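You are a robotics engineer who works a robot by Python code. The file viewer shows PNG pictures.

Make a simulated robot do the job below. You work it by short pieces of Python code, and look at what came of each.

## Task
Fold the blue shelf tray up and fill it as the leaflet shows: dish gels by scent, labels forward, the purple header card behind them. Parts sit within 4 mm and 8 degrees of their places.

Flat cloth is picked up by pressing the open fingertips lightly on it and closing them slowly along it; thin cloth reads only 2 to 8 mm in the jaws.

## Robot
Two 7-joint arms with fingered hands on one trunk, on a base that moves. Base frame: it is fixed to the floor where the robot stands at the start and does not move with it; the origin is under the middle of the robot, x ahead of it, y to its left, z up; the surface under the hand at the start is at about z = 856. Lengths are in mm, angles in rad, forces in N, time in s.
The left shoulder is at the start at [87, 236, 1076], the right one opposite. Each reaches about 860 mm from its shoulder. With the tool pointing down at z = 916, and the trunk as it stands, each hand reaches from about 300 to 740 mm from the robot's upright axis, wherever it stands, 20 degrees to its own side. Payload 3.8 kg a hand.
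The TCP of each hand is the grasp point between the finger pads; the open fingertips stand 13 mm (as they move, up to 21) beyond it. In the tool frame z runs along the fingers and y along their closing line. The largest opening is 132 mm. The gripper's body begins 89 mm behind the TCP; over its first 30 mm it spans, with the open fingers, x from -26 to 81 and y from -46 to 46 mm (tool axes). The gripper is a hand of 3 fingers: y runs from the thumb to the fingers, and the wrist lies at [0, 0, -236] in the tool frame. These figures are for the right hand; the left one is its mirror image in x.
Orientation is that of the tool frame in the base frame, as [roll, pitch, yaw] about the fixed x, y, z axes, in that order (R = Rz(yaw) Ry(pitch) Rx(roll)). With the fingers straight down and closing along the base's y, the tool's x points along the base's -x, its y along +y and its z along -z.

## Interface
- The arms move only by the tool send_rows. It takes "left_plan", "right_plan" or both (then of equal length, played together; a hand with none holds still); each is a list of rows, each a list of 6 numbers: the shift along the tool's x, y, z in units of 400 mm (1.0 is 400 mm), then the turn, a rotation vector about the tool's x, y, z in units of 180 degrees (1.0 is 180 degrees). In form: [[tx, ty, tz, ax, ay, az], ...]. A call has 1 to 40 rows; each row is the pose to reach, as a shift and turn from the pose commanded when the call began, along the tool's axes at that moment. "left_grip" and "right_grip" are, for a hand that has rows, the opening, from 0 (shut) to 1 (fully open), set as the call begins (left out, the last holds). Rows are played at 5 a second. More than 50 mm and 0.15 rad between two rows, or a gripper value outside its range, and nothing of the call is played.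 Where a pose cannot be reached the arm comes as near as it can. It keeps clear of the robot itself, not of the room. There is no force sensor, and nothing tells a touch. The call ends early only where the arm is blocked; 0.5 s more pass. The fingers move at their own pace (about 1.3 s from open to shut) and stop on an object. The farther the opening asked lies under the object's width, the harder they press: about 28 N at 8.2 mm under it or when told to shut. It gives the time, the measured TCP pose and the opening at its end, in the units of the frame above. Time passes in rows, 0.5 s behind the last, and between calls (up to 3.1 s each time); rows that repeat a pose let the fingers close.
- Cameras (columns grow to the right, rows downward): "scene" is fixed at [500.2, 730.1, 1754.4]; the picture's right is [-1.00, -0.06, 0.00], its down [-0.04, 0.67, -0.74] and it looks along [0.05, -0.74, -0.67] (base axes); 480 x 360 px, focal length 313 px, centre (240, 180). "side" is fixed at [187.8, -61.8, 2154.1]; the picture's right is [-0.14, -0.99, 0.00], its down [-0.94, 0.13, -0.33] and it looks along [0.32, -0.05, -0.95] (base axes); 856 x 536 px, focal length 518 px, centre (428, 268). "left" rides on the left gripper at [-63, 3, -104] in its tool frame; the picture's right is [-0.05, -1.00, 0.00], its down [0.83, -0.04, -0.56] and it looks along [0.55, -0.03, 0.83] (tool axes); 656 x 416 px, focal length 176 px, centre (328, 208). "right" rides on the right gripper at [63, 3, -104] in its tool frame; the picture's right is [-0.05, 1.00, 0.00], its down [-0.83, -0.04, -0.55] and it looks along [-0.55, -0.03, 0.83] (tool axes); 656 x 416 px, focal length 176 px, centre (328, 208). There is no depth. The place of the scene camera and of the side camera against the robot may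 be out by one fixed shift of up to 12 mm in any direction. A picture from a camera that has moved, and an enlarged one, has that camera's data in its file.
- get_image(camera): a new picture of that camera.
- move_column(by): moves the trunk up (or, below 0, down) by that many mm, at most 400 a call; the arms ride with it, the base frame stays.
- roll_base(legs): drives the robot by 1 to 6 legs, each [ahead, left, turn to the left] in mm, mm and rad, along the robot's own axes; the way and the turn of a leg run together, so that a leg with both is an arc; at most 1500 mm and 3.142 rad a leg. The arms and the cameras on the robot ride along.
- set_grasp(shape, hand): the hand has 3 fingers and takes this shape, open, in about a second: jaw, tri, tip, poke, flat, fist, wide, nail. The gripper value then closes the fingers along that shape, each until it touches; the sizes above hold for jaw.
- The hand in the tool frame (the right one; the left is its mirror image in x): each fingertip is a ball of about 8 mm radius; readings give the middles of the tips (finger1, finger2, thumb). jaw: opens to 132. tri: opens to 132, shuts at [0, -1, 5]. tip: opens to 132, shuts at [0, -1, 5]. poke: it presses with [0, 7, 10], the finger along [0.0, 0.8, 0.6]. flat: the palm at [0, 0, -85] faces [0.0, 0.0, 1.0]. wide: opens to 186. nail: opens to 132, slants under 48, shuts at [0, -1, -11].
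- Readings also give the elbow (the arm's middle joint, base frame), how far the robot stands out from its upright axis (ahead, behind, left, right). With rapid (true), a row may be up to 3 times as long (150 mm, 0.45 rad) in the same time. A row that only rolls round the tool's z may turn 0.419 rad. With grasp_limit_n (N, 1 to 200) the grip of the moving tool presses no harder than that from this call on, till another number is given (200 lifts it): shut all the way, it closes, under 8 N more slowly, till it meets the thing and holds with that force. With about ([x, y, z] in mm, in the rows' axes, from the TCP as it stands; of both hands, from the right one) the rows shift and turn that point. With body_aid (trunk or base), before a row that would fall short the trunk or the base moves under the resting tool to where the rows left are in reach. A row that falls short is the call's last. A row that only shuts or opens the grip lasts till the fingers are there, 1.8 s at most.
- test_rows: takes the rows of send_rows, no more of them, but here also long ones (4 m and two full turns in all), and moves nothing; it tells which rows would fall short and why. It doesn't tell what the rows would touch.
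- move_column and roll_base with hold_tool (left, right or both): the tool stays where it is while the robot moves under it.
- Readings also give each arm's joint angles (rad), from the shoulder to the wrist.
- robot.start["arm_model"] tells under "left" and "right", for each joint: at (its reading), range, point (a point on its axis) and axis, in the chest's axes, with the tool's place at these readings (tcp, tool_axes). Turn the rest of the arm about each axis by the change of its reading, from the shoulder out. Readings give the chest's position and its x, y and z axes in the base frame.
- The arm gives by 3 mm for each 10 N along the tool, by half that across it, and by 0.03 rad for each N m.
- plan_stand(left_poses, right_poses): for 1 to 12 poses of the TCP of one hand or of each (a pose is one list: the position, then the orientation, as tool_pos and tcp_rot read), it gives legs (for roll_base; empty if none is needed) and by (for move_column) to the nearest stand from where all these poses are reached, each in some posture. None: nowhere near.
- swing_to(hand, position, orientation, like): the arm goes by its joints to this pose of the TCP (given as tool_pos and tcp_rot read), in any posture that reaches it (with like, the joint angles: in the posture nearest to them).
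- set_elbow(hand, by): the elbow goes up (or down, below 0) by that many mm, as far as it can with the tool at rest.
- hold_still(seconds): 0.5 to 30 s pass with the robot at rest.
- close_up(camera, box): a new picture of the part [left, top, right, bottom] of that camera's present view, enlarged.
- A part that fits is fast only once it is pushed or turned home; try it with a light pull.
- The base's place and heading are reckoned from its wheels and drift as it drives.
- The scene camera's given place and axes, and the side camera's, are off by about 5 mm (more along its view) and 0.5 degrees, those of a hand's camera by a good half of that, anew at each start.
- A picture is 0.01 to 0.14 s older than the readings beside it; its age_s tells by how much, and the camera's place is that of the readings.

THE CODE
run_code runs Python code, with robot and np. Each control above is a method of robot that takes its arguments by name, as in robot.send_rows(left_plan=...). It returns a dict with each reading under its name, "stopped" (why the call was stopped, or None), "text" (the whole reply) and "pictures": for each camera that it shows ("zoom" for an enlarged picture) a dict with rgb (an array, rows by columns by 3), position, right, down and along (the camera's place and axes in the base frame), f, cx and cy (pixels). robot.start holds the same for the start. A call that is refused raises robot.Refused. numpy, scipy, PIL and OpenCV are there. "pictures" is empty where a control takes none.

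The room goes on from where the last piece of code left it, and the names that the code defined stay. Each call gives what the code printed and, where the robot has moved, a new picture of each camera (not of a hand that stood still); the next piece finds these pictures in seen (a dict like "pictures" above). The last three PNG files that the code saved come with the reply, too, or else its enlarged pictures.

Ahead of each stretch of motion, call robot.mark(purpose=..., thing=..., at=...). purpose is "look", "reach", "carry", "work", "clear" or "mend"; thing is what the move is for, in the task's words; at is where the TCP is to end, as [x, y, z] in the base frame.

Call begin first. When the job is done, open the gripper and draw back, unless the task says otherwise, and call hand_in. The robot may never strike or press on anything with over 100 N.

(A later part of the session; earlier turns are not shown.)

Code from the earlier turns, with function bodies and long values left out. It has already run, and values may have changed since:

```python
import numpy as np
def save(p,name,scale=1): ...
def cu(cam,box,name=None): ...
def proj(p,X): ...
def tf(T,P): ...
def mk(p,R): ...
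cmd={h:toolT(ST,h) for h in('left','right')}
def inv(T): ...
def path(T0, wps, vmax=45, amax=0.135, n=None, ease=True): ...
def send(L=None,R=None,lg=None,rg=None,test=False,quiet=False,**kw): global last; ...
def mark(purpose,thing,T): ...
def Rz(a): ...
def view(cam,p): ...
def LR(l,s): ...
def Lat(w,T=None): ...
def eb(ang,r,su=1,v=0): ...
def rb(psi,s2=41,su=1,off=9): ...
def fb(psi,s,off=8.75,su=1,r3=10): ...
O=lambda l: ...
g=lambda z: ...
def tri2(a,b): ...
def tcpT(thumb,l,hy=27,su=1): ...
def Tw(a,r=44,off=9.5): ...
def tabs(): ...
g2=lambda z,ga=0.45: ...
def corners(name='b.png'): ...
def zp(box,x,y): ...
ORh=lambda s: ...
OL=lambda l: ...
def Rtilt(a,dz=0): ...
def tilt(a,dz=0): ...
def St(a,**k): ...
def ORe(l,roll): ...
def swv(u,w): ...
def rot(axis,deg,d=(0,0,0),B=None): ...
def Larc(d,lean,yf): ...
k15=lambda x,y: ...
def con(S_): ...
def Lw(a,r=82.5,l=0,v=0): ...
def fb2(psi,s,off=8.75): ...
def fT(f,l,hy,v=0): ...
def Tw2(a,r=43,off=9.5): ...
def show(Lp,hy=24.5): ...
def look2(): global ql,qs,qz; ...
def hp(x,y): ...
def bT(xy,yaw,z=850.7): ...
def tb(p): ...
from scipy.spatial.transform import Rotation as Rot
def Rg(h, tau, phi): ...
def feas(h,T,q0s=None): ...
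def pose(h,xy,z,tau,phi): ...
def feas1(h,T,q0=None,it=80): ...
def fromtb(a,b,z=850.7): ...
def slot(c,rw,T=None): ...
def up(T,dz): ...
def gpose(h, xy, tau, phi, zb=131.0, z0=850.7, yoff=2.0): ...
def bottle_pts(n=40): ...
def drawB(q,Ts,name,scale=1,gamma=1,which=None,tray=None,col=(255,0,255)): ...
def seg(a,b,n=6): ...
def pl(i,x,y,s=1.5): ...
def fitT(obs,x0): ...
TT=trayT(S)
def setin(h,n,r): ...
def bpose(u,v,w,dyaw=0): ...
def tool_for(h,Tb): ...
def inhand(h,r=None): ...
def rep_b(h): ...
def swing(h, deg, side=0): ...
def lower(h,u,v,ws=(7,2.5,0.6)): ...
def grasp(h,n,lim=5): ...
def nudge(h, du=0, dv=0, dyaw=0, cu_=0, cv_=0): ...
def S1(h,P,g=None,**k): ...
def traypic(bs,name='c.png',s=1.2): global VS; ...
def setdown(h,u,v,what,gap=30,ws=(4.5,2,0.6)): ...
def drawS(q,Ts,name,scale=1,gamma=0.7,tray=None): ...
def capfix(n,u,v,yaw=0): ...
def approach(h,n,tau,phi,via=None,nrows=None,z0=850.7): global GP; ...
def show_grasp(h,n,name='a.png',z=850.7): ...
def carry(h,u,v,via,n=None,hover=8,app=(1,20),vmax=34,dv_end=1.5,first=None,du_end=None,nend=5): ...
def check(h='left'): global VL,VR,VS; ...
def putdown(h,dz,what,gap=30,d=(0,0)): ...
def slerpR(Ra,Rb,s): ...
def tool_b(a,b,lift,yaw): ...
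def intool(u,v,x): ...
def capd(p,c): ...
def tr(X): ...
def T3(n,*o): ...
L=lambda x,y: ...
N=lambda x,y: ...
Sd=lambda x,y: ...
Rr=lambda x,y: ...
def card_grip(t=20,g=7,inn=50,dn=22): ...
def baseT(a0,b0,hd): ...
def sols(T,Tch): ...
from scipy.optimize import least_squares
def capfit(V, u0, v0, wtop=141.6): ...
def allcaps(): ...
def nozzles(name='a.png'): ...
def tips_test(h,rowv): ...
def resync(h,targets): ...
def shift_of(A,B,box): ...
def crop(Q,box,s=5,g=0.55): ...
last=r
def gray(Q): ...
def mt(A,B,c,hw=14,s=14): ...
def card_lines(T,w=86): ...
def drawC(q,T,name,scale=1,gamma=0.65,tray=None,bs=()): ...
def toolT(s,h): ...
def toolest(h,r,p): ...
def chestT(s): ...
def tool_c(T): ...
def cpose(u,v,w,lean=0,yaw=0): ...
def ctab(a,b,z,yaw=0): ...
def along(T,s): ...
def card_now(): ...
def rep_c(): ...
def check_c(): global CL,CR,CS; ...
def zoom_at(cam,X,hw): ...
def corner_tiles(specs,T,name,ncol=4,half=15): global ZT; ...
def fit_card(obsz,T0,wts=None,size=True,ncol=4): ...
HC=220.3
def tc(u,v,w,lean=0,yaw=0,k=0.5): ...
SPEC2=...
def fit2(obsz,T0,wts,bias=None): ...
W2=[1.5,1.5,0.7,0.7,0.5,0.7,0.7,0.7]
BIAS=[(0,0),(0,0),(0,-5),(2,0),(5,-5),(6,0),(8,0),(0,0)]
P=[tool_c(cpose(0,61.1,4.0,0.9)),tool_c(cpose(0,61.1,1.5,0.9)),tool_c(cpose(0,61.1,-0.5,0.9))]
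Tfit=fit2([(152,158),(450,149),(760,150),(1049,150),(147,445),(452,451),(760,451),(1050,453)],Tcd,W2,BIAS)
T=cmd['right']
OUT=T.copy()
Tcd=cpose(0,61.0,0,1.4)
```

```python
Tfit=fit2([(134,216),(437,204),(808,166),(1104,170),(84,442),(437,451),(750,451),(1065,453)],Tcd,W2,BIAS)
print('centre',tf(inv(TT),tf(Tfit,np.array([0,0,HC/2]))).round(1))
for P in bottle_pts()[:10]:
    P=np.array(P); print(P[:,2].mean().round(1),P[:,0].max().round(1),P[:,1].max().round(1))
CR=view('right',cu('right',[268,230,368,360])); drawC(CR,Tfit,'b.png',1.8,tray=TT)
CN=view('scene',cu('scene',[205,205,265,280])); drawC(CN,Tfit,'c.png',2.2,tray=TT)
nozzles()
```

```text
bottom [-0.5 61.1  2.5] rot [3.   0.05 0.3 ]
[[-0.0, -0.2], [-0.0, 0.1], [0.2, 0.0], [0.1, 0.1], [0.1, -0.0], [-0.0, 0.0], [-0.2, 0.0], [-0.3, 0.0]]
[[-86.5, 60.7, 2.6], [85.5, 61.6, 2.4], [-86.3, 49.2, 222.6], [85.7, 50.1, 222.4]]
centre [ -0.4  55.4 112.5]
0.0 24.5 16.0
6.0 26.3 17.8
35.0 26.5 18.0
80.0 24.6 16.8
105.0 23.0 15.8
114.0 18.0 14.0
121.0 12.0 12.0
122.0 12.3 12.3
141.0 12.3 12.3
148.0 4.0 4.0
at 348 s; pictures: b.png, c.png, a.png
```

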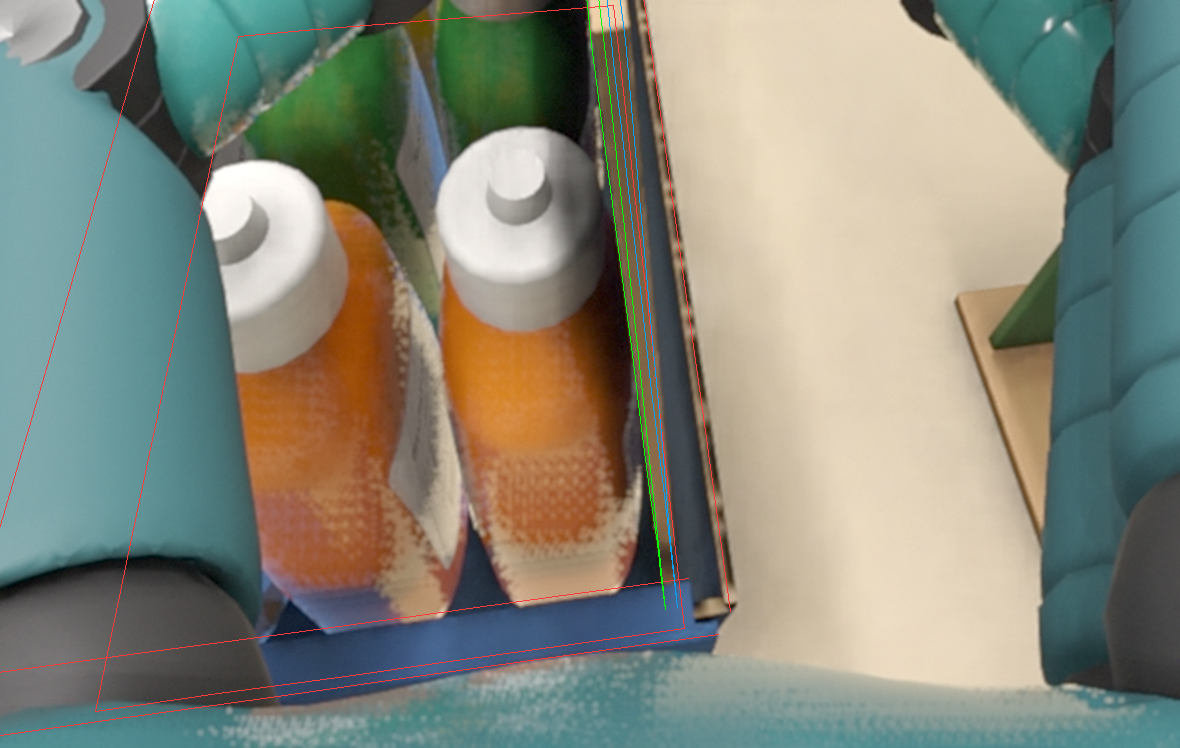

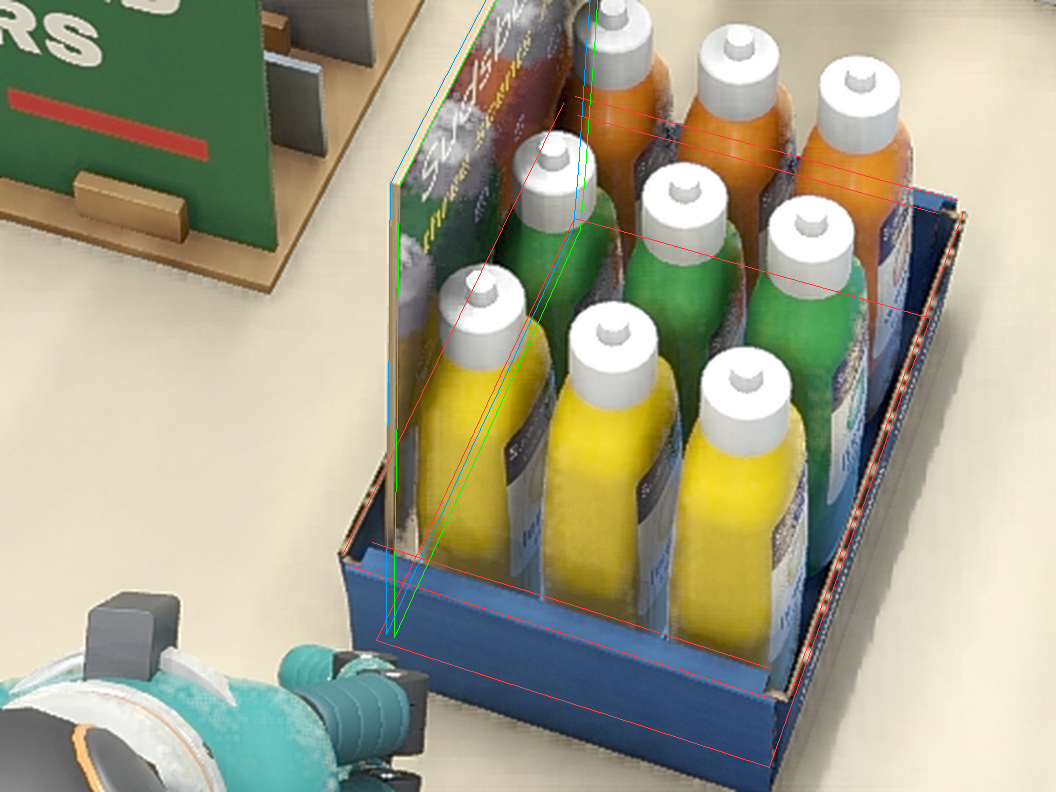

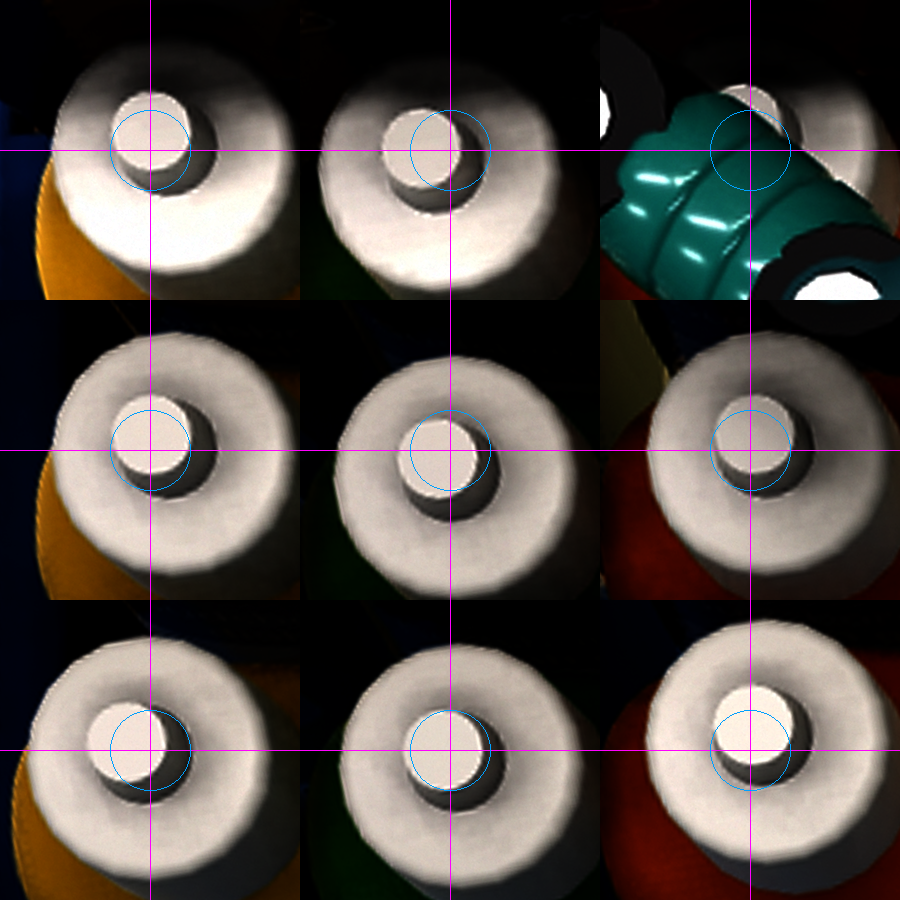

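```python
T=cmd['right'].copy(); T[:3,3]+=TT[:3,0]*(-18)+TT[:3,1]*(-0.6)
rt=send(None,[T,up(T,4)],test=True)
mark('mend','purple header card',T)
T1=cmd['right'].copy(); T1[:3,3]=(T1[:3,3]+T[:3,3])/2
r=send(None,[T1,T])
r=send(None,[T],rg=0,grasp_limit_n=7.5)
Tcd=cpose(0,61.0,0,1.2); corner_tiles(SPEC2,Tcd,'a.png')
```

```text
every row is in reach
right fingertips at the last pose, as now bent (base frame): [[580.0, 60.0, 1068.0], [580.0, 56.0, 1044.0], [536.0, 75.0, 1053.0]]
right tray pos [ 23.3  59.2 200.2] meas-cmd [ 0.4  1.1 -0.6] rot err [ 0.2 -0.3  0.1] gap 30.9 tips [[12.1, 23.0, 4.8], [-11.6, 22.9, 5.8], [0.3, -24.1, 3.5]] q [ 0.1   1.36  0.58  2.38  2.11 -0.56  0.98]
t 348.8 stopped None chest [148.9, 198.1, 1080.2]
right tray pos [ 23.6  59.2 200.1] meas-cmd [ 0.7  1.1 -0.7] rot err [ 0.2 -0.3  0.2] gap 0.0 tips [[12.4, 8.5, 4.5], [-12.2, 7.0, 6.0], [-1.2, -8.5, 4.1]] q [ 0.09  1.36  0.58  2.38  2.11 -0.56  0.98]
t 350.5 stopped None chest [148.9, 198.0, 1080.2]
at 351 s; pictures: scene, right, side, a.png
```

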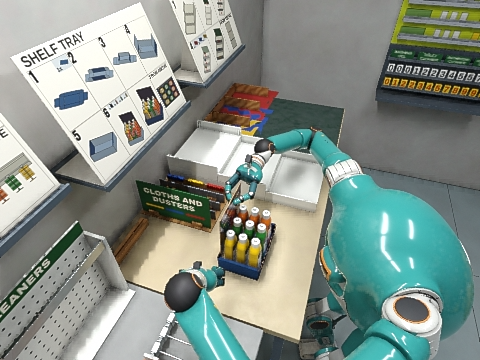

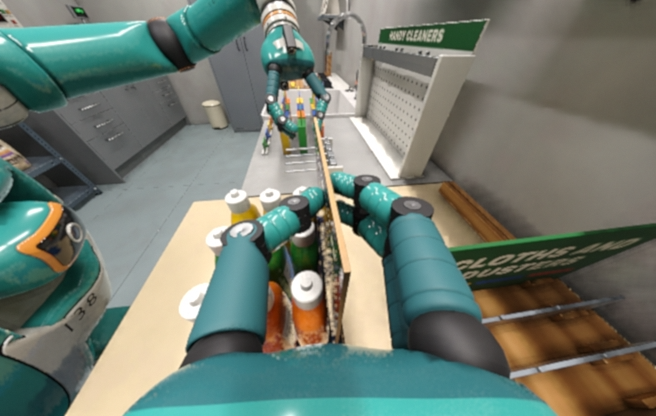

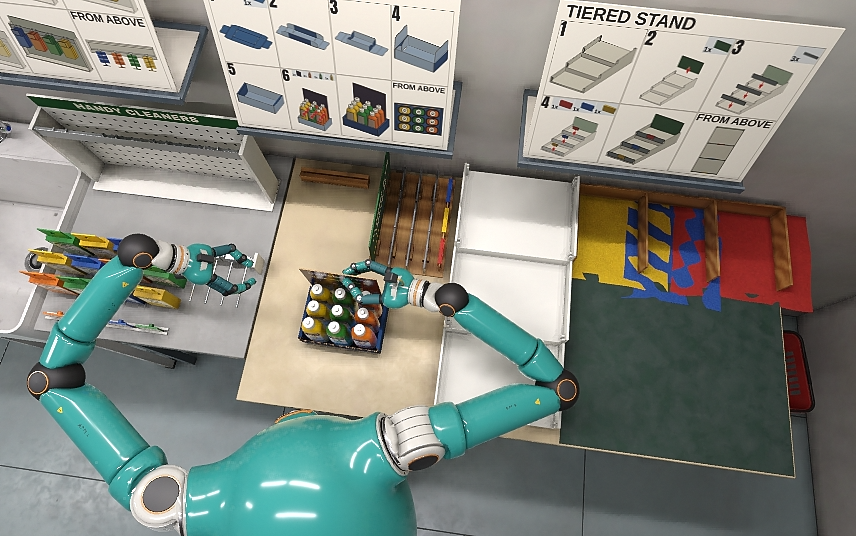

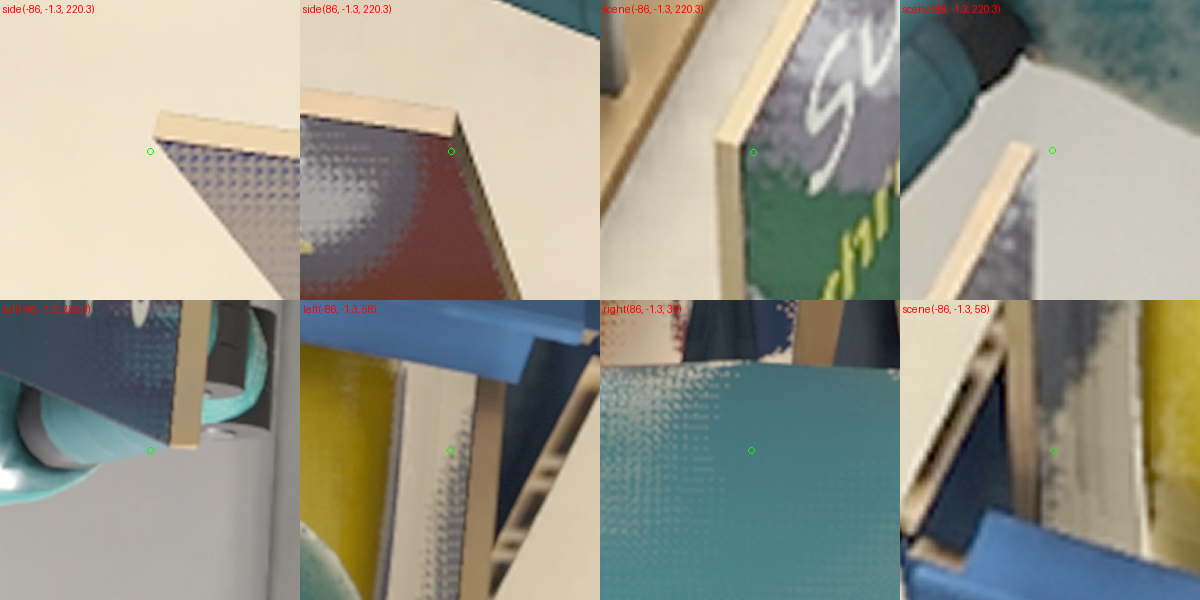

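```python
Tfit=fit2([(153,138),(453,137),(742,145),(1037,149),(170,445),(471,451),(793,361),(1034,451)],Tcd,W2,BIAS)
INC=inv(cmd['right'])@Tfit
P=[up(cmd['right'],2.5),tool_c(cpose(0,60.5,3.5,0.8,0.3)),tool_c(cpose(0,58.3,3.0,0.4,0.3))]
print(tf(inv(TT),cmd['right'][:3,3]).round(1),[tf(inv(TT),p[:3,3]).round(1) for p in P])
r=send(None,P)
SPEC2[6]=('right',(86,-1.3,70))
Tcd=cpose(0,58.3,3.0,0.4,0.3); corner_tiles(SPEC2,Tcd,'a.png')
```

```text
bottom [-0.5 63.   2.5] rot [1.33 0.09 0.09]
[[0.0, 0.1], [-0.0, -0.1], [-0.1, -0.1], [0.1, 0.1], [-0.0, 0.0], [0.2, 0.0], [0.1, 0.0], [-0.2, 0.0]]
[[-86.5, 62.8, 2.6], [85.5, 63.1, 2.3], [-86.1, 57.7, 222.8], [85.9, 58.0, 222.6]]
[ 23.   58.1 200.8] [array([ 23. ,  58.1, 203.3]), array([ 23.1,  57.6, 204.5]), array([ 23.1,  56.8, 204. ])]
right tray pos [ 22.7  57.  203.9] meas-cmd [-0.4  0.3 -0.1] rot err [-0.  -0.  -0.2] gap 0.0 tips [[11.8, 6.4, 5.1], [-12.2, 7.0, 6.0], [-1.2, -8.5, 4.1]] q [ 0.09  1.36  0.6   2.39  2.12 -0.56  1.01]
t 351.5 stopped None chest [148.9, 198.1, 1080.2]
at 351 s; pictures: scene, right, side, a.png
```

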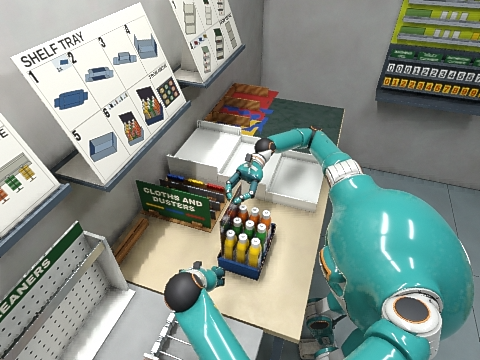

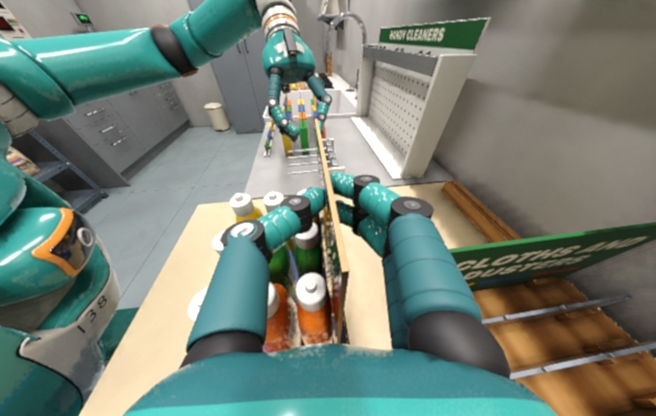

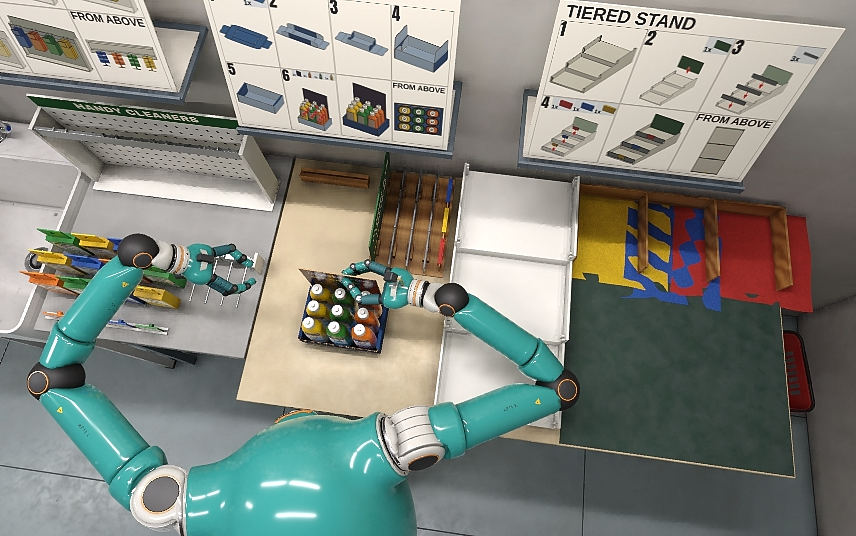

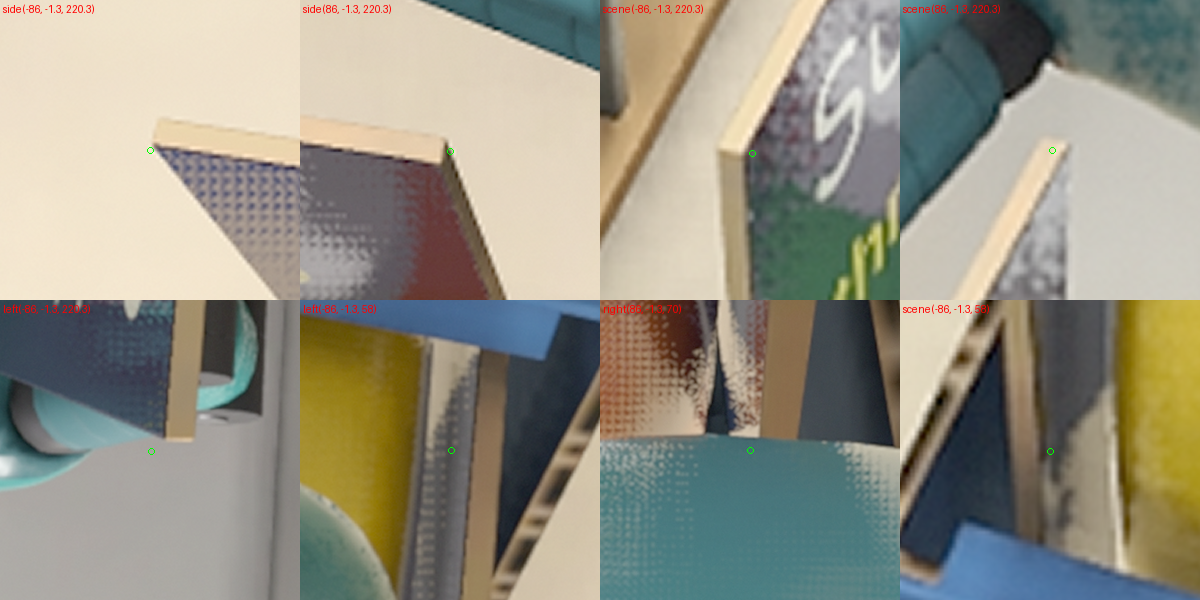

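```python
Tfit=fit2([(152,144),(441,164),(745,151),(1069,145),(164,438),(472,451),(760,433),(1040,451)],Tcd,W2,BIAS)
D=inv(TT)@Tfit
for u,vb in((-57.5,36.3+1.9),(57,36.3+2.8)):
    print([ (h,round(float(tf(D,np.array([u,-1.3,h-D[2,3]+2.6]))[1]-vb-hd),1)) for h,hd in((8,17.9),(35,18.1),(80,16.8),(105,15.8))])
nozzles()
```

```text
bottom [ 2.6 59.5  6.1] rot [ 0.86 -0.75 -0.55]
[[0.0, 0.1], [0.1, -0.2], [0.0, 0.1], [0.1, 0.0], [0.1, 0.1], [0.2, 0.0], [0.2, 0.0], [0.0, 0.0]]
[[-83.4, 60.4, 5.0], [88.6, 58.7, 7.3], [-86.3, 57.1, 225.3], [85.7, 55.4, 227.5]]
[(8, 2.6), (35, 2.0), (80, 2.7), (105, 3.3)]
[(8, 0.6), (35, 0.0), (80, 0.6), (105, 1.3)]
at 351 s; pictures: a.png
```

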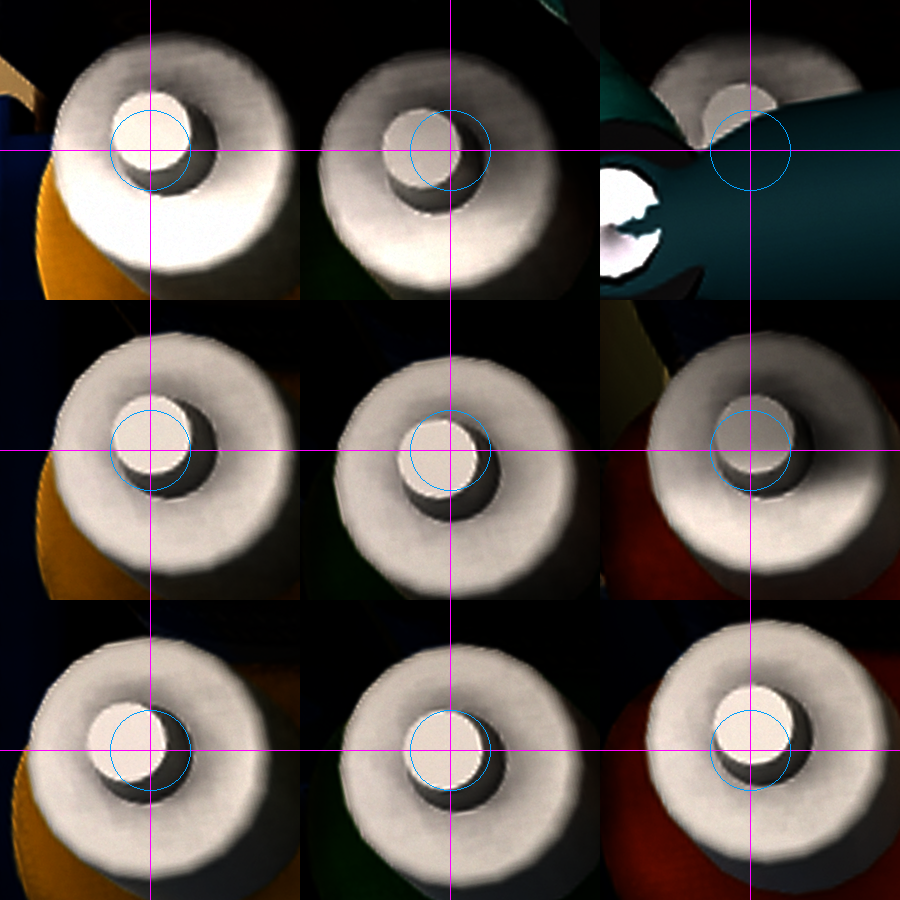

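```python
INC=inv(cmd['right'])@Tfit
P=[tool_c(cpose(0,59.45,3.0,0.8,-0.55)),tool_c(cpose(0,59.45,1.2,0.8,-0.55)),tool_c(cpose(0,59.45,-0.6,0.8,-0.55))]
print(tf(inv(TT),cmd['right'][:3,3]).round(1),[tf(inv(TT),p[:3,3]).round(1) for p in P])
r=send(None,P)
Tcd=cpose(0,59.45,0,0.8,-0.55); corner_tiles(SPEC2,Tcd,'a.png')
```

```text
[ 23.1  56.8 204. ] [array([ 23.1,  56.9, 203.2]), array([ 23.1,  56.9, 201.4]), array([ 23.1,  56.9, 199.6])]
right tray pos [ 22.   57.8 200.7] meas-cmd [-1.1  0.9  1.1] rot err [ 0.1 -0.1 -0.1] gap 0.0 tips [[11.8, 6.4, 5.1], [-12.2, 7.0, 6.0], [-1.2, -8.5, 4.1]] q [ 0.09  1.34  0.58  2.39  2.12 -0.55  0.99]
t 352.3 stopped None chest [148.9, 198.1, 1080.2]
at 352 s; pictures: scene, right, side, a.png
```

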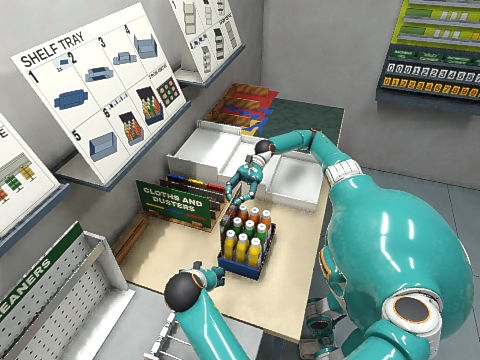

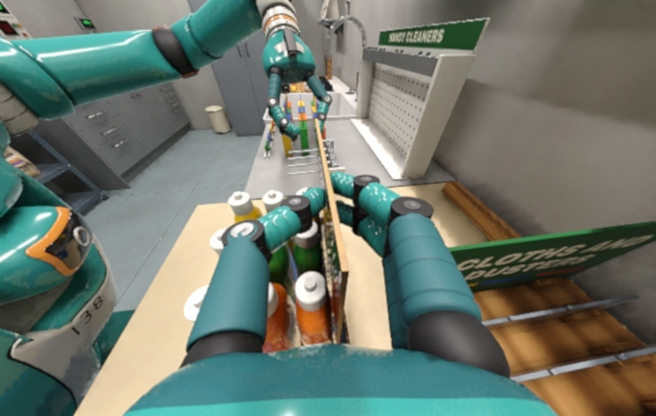

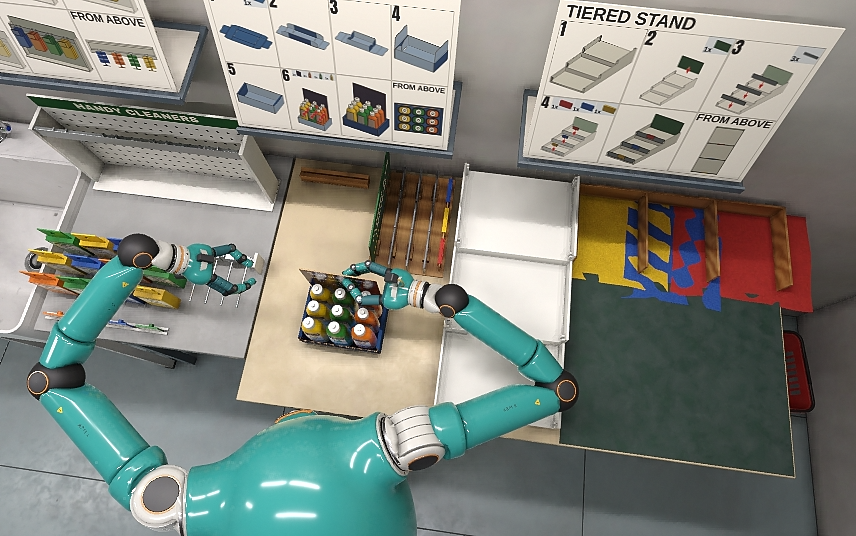

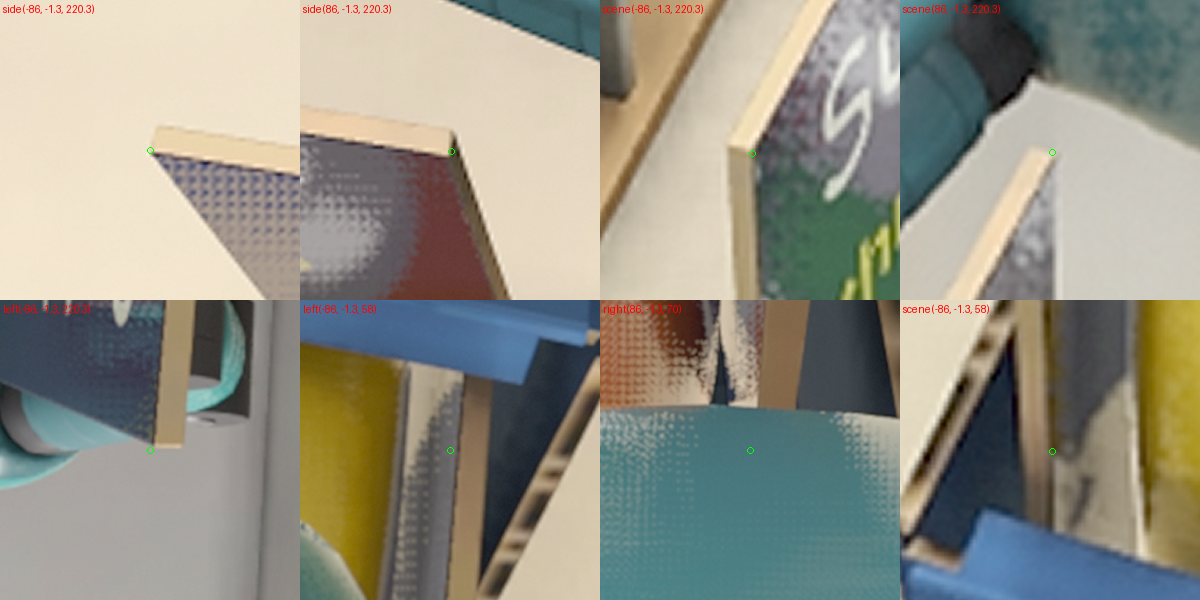

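```python
Tfit=fit2([(151,152),(448,156),(752,150),(1056,152),(154,444),(456,451),(758,405),(1052,451)],Tcd,W2,BIAS)
T=cmd['right']; OUT=T.copy(); OUT[:3,3]+=TT[:3,0]*190+np.array([0,0,45.])
mark('clear','purple header card',OUT)
r=send(None,[T],rg=30/186)
corner_tiles(SPEC2,Tcd,'a.png')
```

```text
bottom [ 0.5 59.5  2.6] rot [ 0.89 -0.16 -0.7 ]
[[-0.0, -0.0], [0.0, -0.1], [0.1, -0.0], [0.2, 0.1], [0.0, -0.1], [0.1, 0.0], [0.1, 0.0], [-0.1, 0.0]]
[[-85.5, 60.5, 2.4], [86.5, 58.4, 2.9], [-86.1, 57.1, 222.7], [85.9, 55.0, 223.1]]
right tray pos [ 22.5  56.2 200. ] meas-cmd [-0.6 -0.7  0.4] rot err [ 0.1 -0.1  0.1] gap 29.6 tips [[12.7, 22.7, 5.3], [-11.5, 22.8, 5.1], [-0.1, -24.1, 3.7]] q [ 0.09  1.34  0.58  2.39  2.12 -0.55  0.99]
t 353.6 stopped None chest [148.9, 198.0, 1080.2]
at 354 s; pictures: scene, right, side, a.png
```

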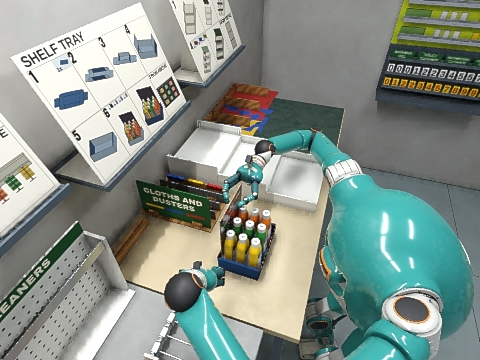

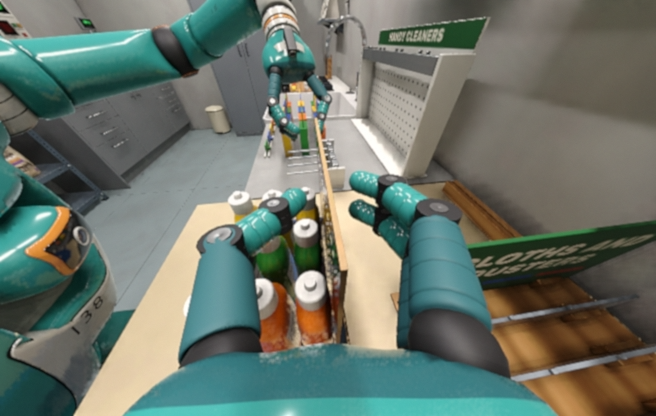

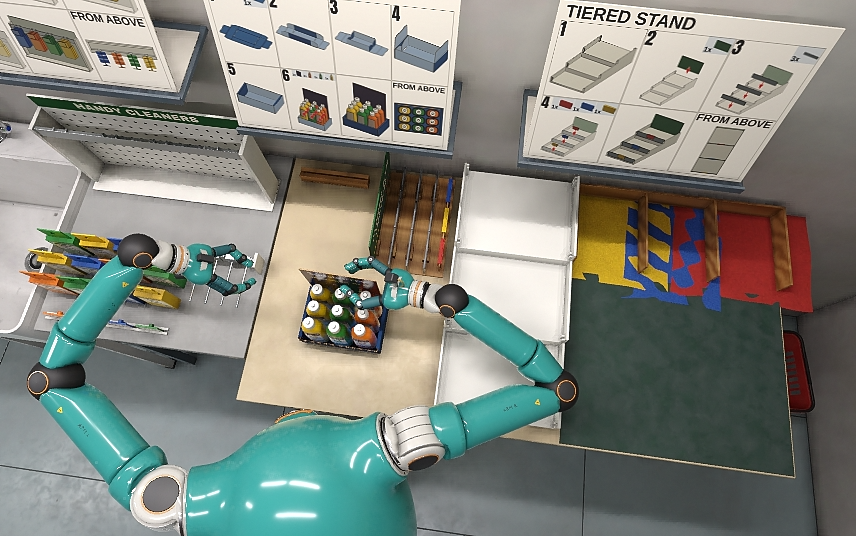

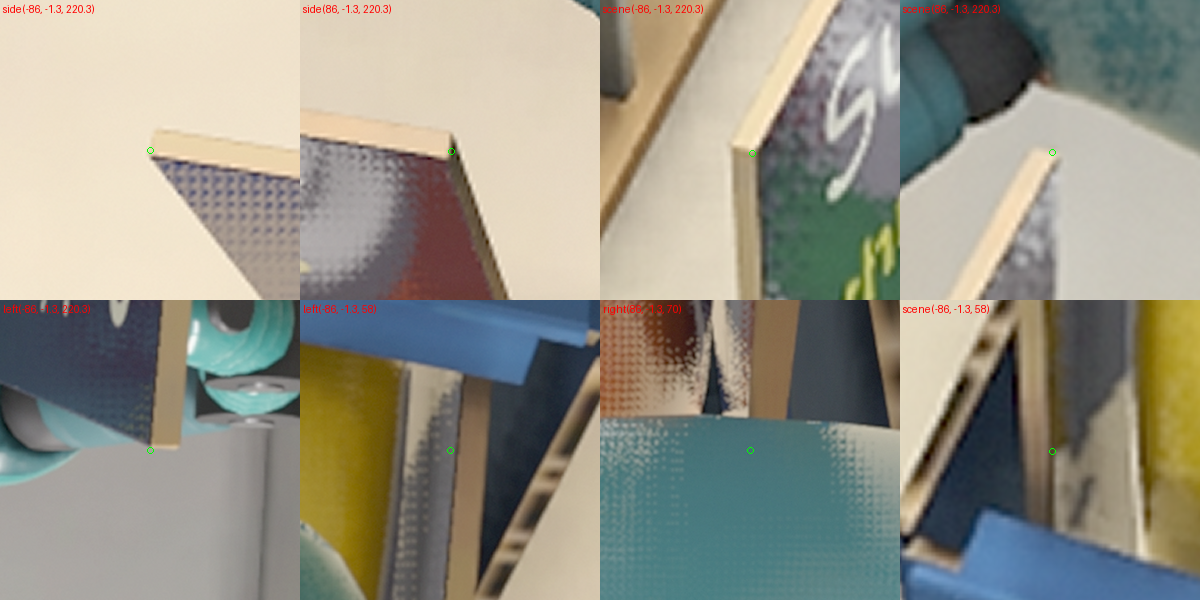

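```python
print(last['time_s'],last['right_finger_gap'])
Tfit=fit2([(150,155),(447,159),(756,152),(1059,155),(151,445),(455,451),(749,415),(1053,451)],Tcd,W2,BIAS)
print('centre',tf(inv(TT),tf(Tfit,np.array([0,0,HC/2]))).round(1))
T=cmd['right']; OUT=T.copy(); OUT[:3,3]+=TT[:3,0]*190+np.array([0,0,45.])
PR=path(T,[OUT],vmax=34)
LO=cmd['left'].copy(); LO[:3,3]+=-TT[:3,0]*30-TT[:3,1]*20+np.array([0,0,45.])
PL=path(cmd['left'],[LO],n=len(PR))
rt=send(PL,PR,test=True)
if 'every row is in reach' in rt['text']:
    mark('clear','purple header card',OUT)
    r=send(PL,PR,lg=0.6,rg=0.6); print(tb(r['right_elbow']))
    SPEC3=SPEC2[:6]+[('right',(86,-1.3,60)),SPEC2[7]]
    corner_tiles(SPEC3,Tfit,'b.png'); nozzles()
    traypic(['Yf','Gf','Of','Ym','Gm','Om','Yb','Gb','Ob'],'c.png',1.5)
```

```text
353.6 29.6
bottom [ 0.1 59.1  2.5] rot [ 0.88 -0.07 -0.71]
[[-0.1, -0.1], [0.0, 0.0], [0.0, -0.1], [0.2, 0.1], [0.0, -0.1], [-0.0, 0.0], [-0.2, 0.0], [-0.1, 0.0]]
[[-85.9, 60.2, 2.4], [86.1, 58.1, 2.6], [-86.2, 56.8, 222.7], [85.8, 54.7, 222.9]]
centre [ -0.   57.5 112.6]
every row is in reach
left fingertips at the last pose, as now bent (base frame): [[582.0, 338.0, 1049.0], [582.0, 320.0, 1065.0], [628.0, 328.0, 1058.0]]
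right fingertips at the last pose, as now bent (base frame): [[523.0, -121.0, 1107.0], [523.0, -126.0, 1084.0], [479.0, -106.0, 1094.0]]
left tray pos [-249.    25.2  209.7] meas-cmd [-0.5  1.  -0.8] rot err [-0.2 -0.3 -0.1] gap 110.0 tips [[-12.7, 63.6, 4.8], [11.8, 63.4, 4.3], [-0.1, -64.4, 4.5]] q [ 1.91  1.13 -0.9   1.61 -0.97  1.44  0.84]
right tray pos [207.7  58.4 246.3] meas-cmd [-5.4  1.5  1.7] rot err [ 0.3 -0.4 -0.1] gap 111.6 tips [[11.9, 64.3, 4.8], [-12.1, 63.1, 6.0], [-0.6, -64.9, 4.1]] q [-0.06  1.04  1.18  2.08  2.45 -1.29  0.79]
t 356.2 stopped None chest [152.1, 204.6, 1079.6]
[ 267.8 -270.8  947. ]
at 356 s; pictures: scene, right, left, side, b.png, a.png, c.png
```

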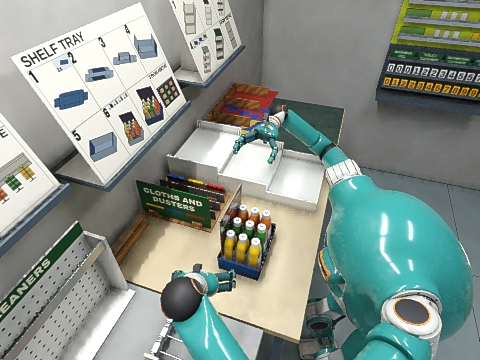

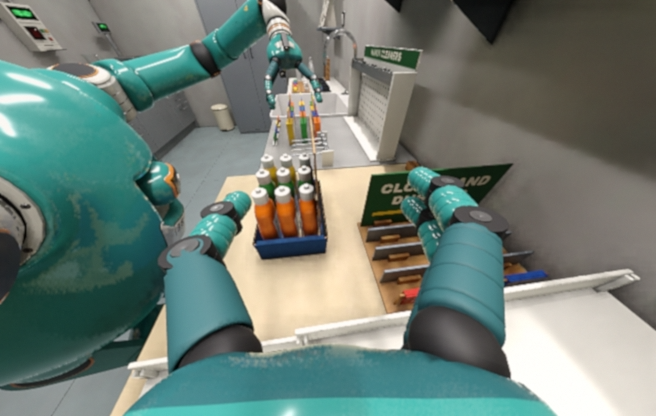

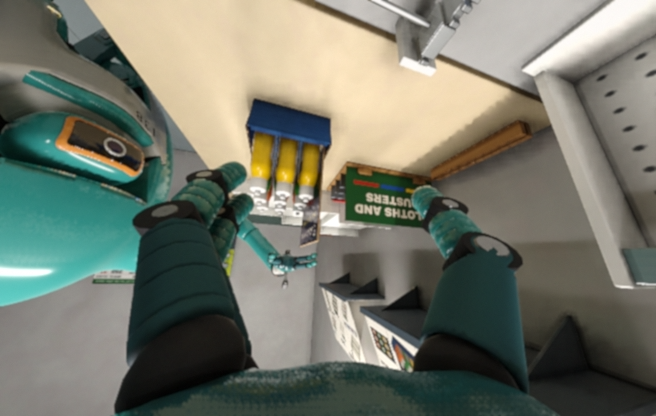

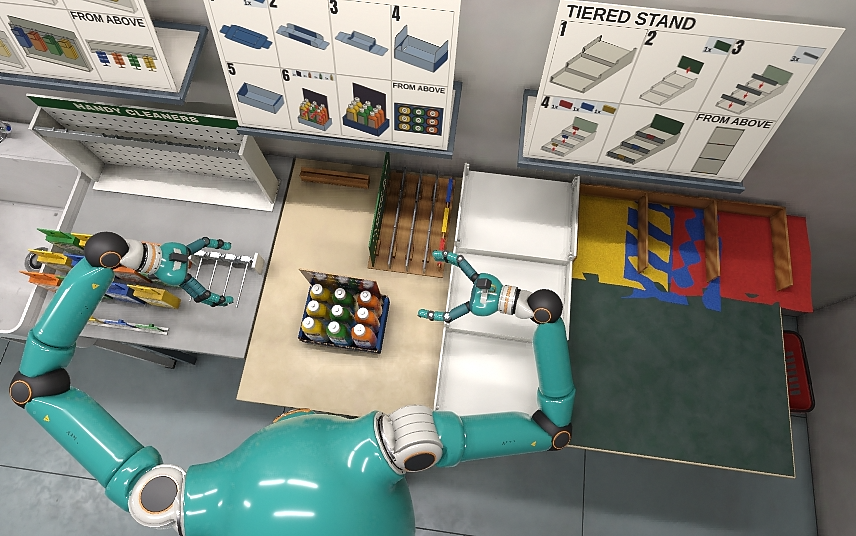

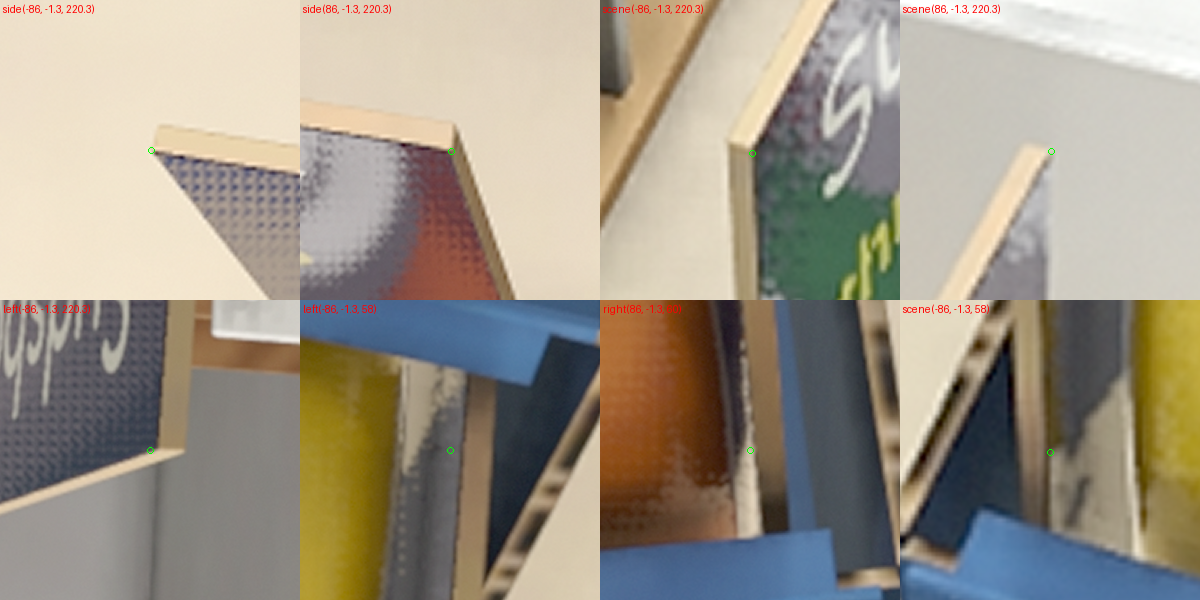

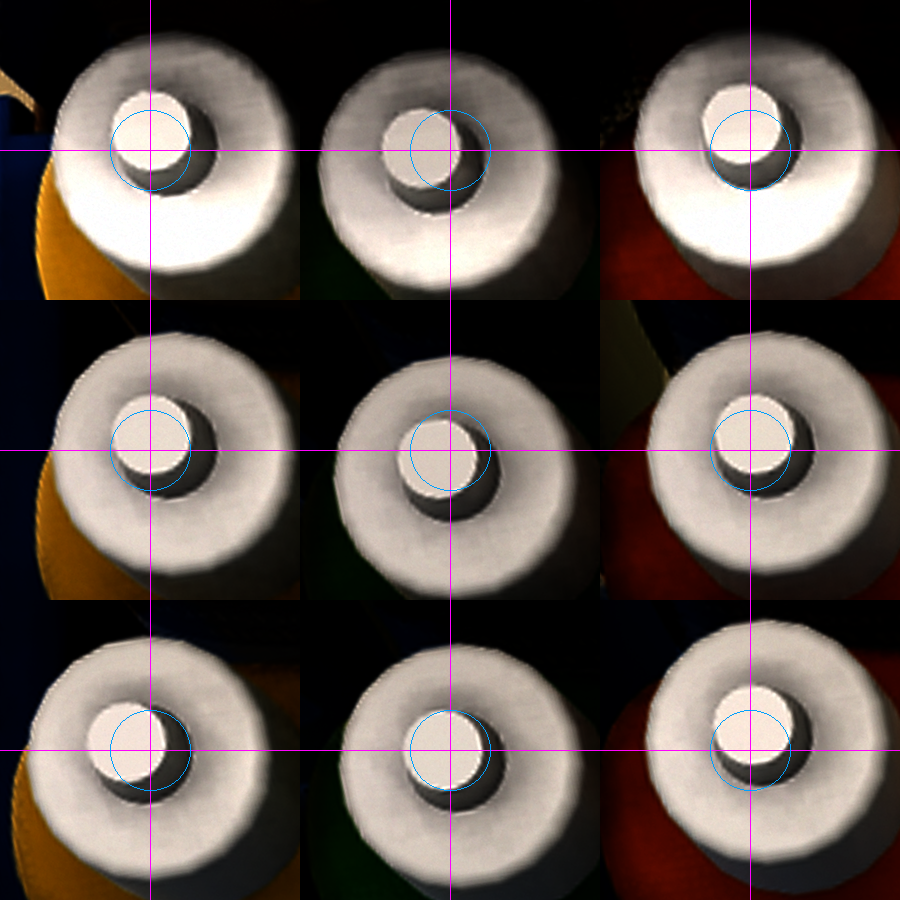

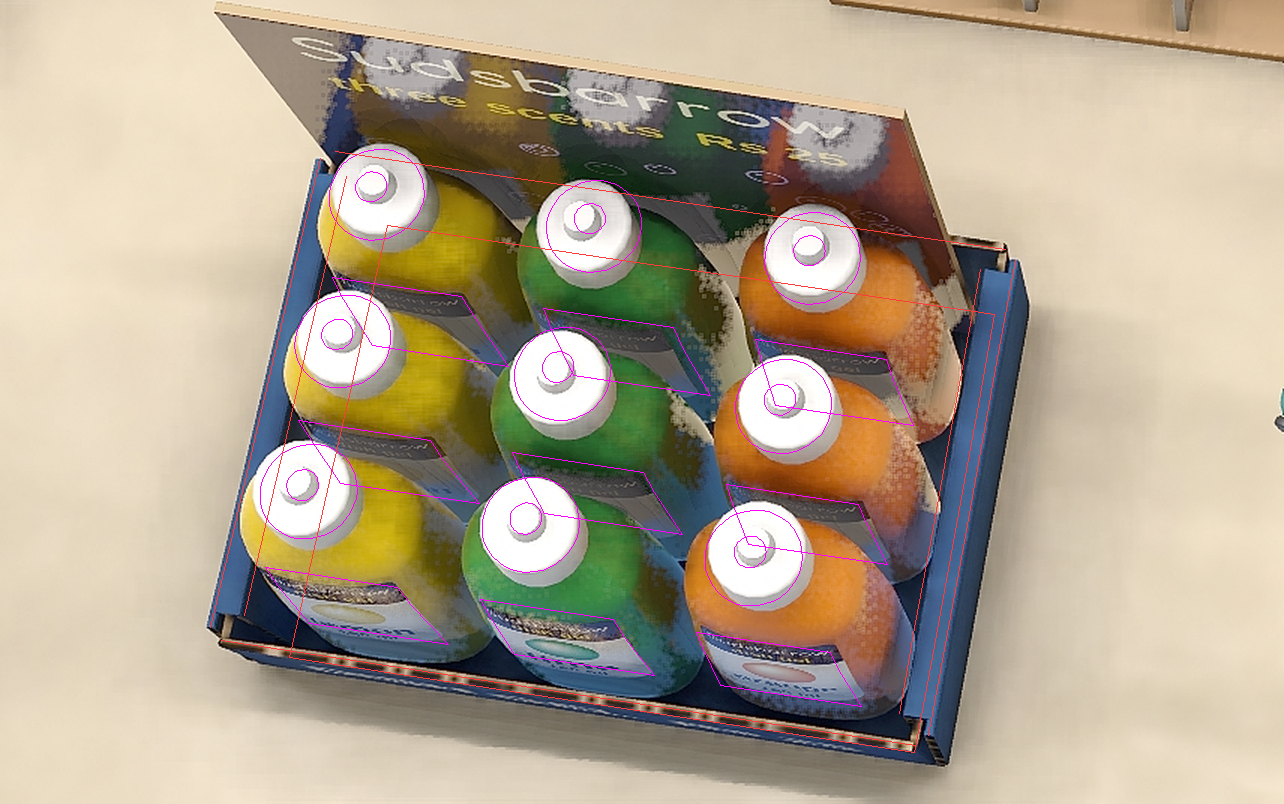

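```python
print(last['text'])
Q1=cu('side',[480,360,620,460]); save(Q1,'a.png',1.2)
Q2=cu('scene',[270,110,370,220]); save(Q2,'b.png',2)
# has the white stand moved since the start?
s0=robot.start['pictures']['side']; s1=robot.get_image(camera='side')['pictures']['side']
for n,c in [('back left',(467,170)),('back right',(575,182)),('mid right',(574,258)),('mid left',(458,243)),('front left',(440,395)),('card holder',(305,178)),('rack',(374,262))]:
    print(n,mt(s0,s1,c,hw=8,s=6))
```

```text
time_s: 356.2
left_tool_pos: [604.9, 331.8, 1060.4]
left_tcp_rot: [3.138, -0.698, -1.601]
left_finger_gap: 110.0
left_shape: wide
left_fingertips: [[-12.7, 63.6, 4.8], [11.8, 63.4, 4.3], [-0.1, -64.4, 4.5]]
left_joint angles: [1.906, 1.131, -0.902, 1.606, -0.967, 1.438, 0.841]
left_elbow: [398.5, 659.2, 1128.9]
right_tool_pos: [502.8, -114.5, 1097.0]
right_tcp_rot: [2.877, -1.383, 1.43]
right_finger_gap: 111.6
right_shape: wide
right_fingertips: [[11.9, 64.3, 4.8], [-12.1, 63.1, 6.0], [-0.6, -64.9, 4.1]]
right_joint angles: [-0.058, 1.042, 1.178, 2.079, 2.452, -1.292, 0.792]
right_elbow: [181.6, -334.8, 947.0]
left joints allow a turn about the tool's z of: [4.014, -2.967]
right joints allow a turn about the tool's z of: [2.618, -4.363]
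trunk travel left (down, up): [-381.0, 101.0]
robot x, y, heading: [107.8, 195.1, 0.142]
stands out: [592.0, 280.0, 498.0, 616.0]
chest position: [152.1, 204.6, 1079.6]
chest axes: [[0.8869, 0.125, -0.4447], [-0.1412, 0.99, -0.0033], [0.4398, 0.0657, 0.8957]]
back left (array([0., 0.]), np.float32(0.9994293))
back right (array([0., 0.]), np.float32(0.9929264))
mid right (array([0., 0.]), np.float32(0.9915027))
mid left (array([0., 0.]), np.float32(0.9860865))
front left (array([ 0.  , -0.11]), np.float32(0.90573233))
card holder (array([-0.11,  0.22]), np.float32(0.88442016))
rack (array([ 0.  , -0.11]), np.float32(0.97451043))
at 356 s; pictures: a.png, b.png
```

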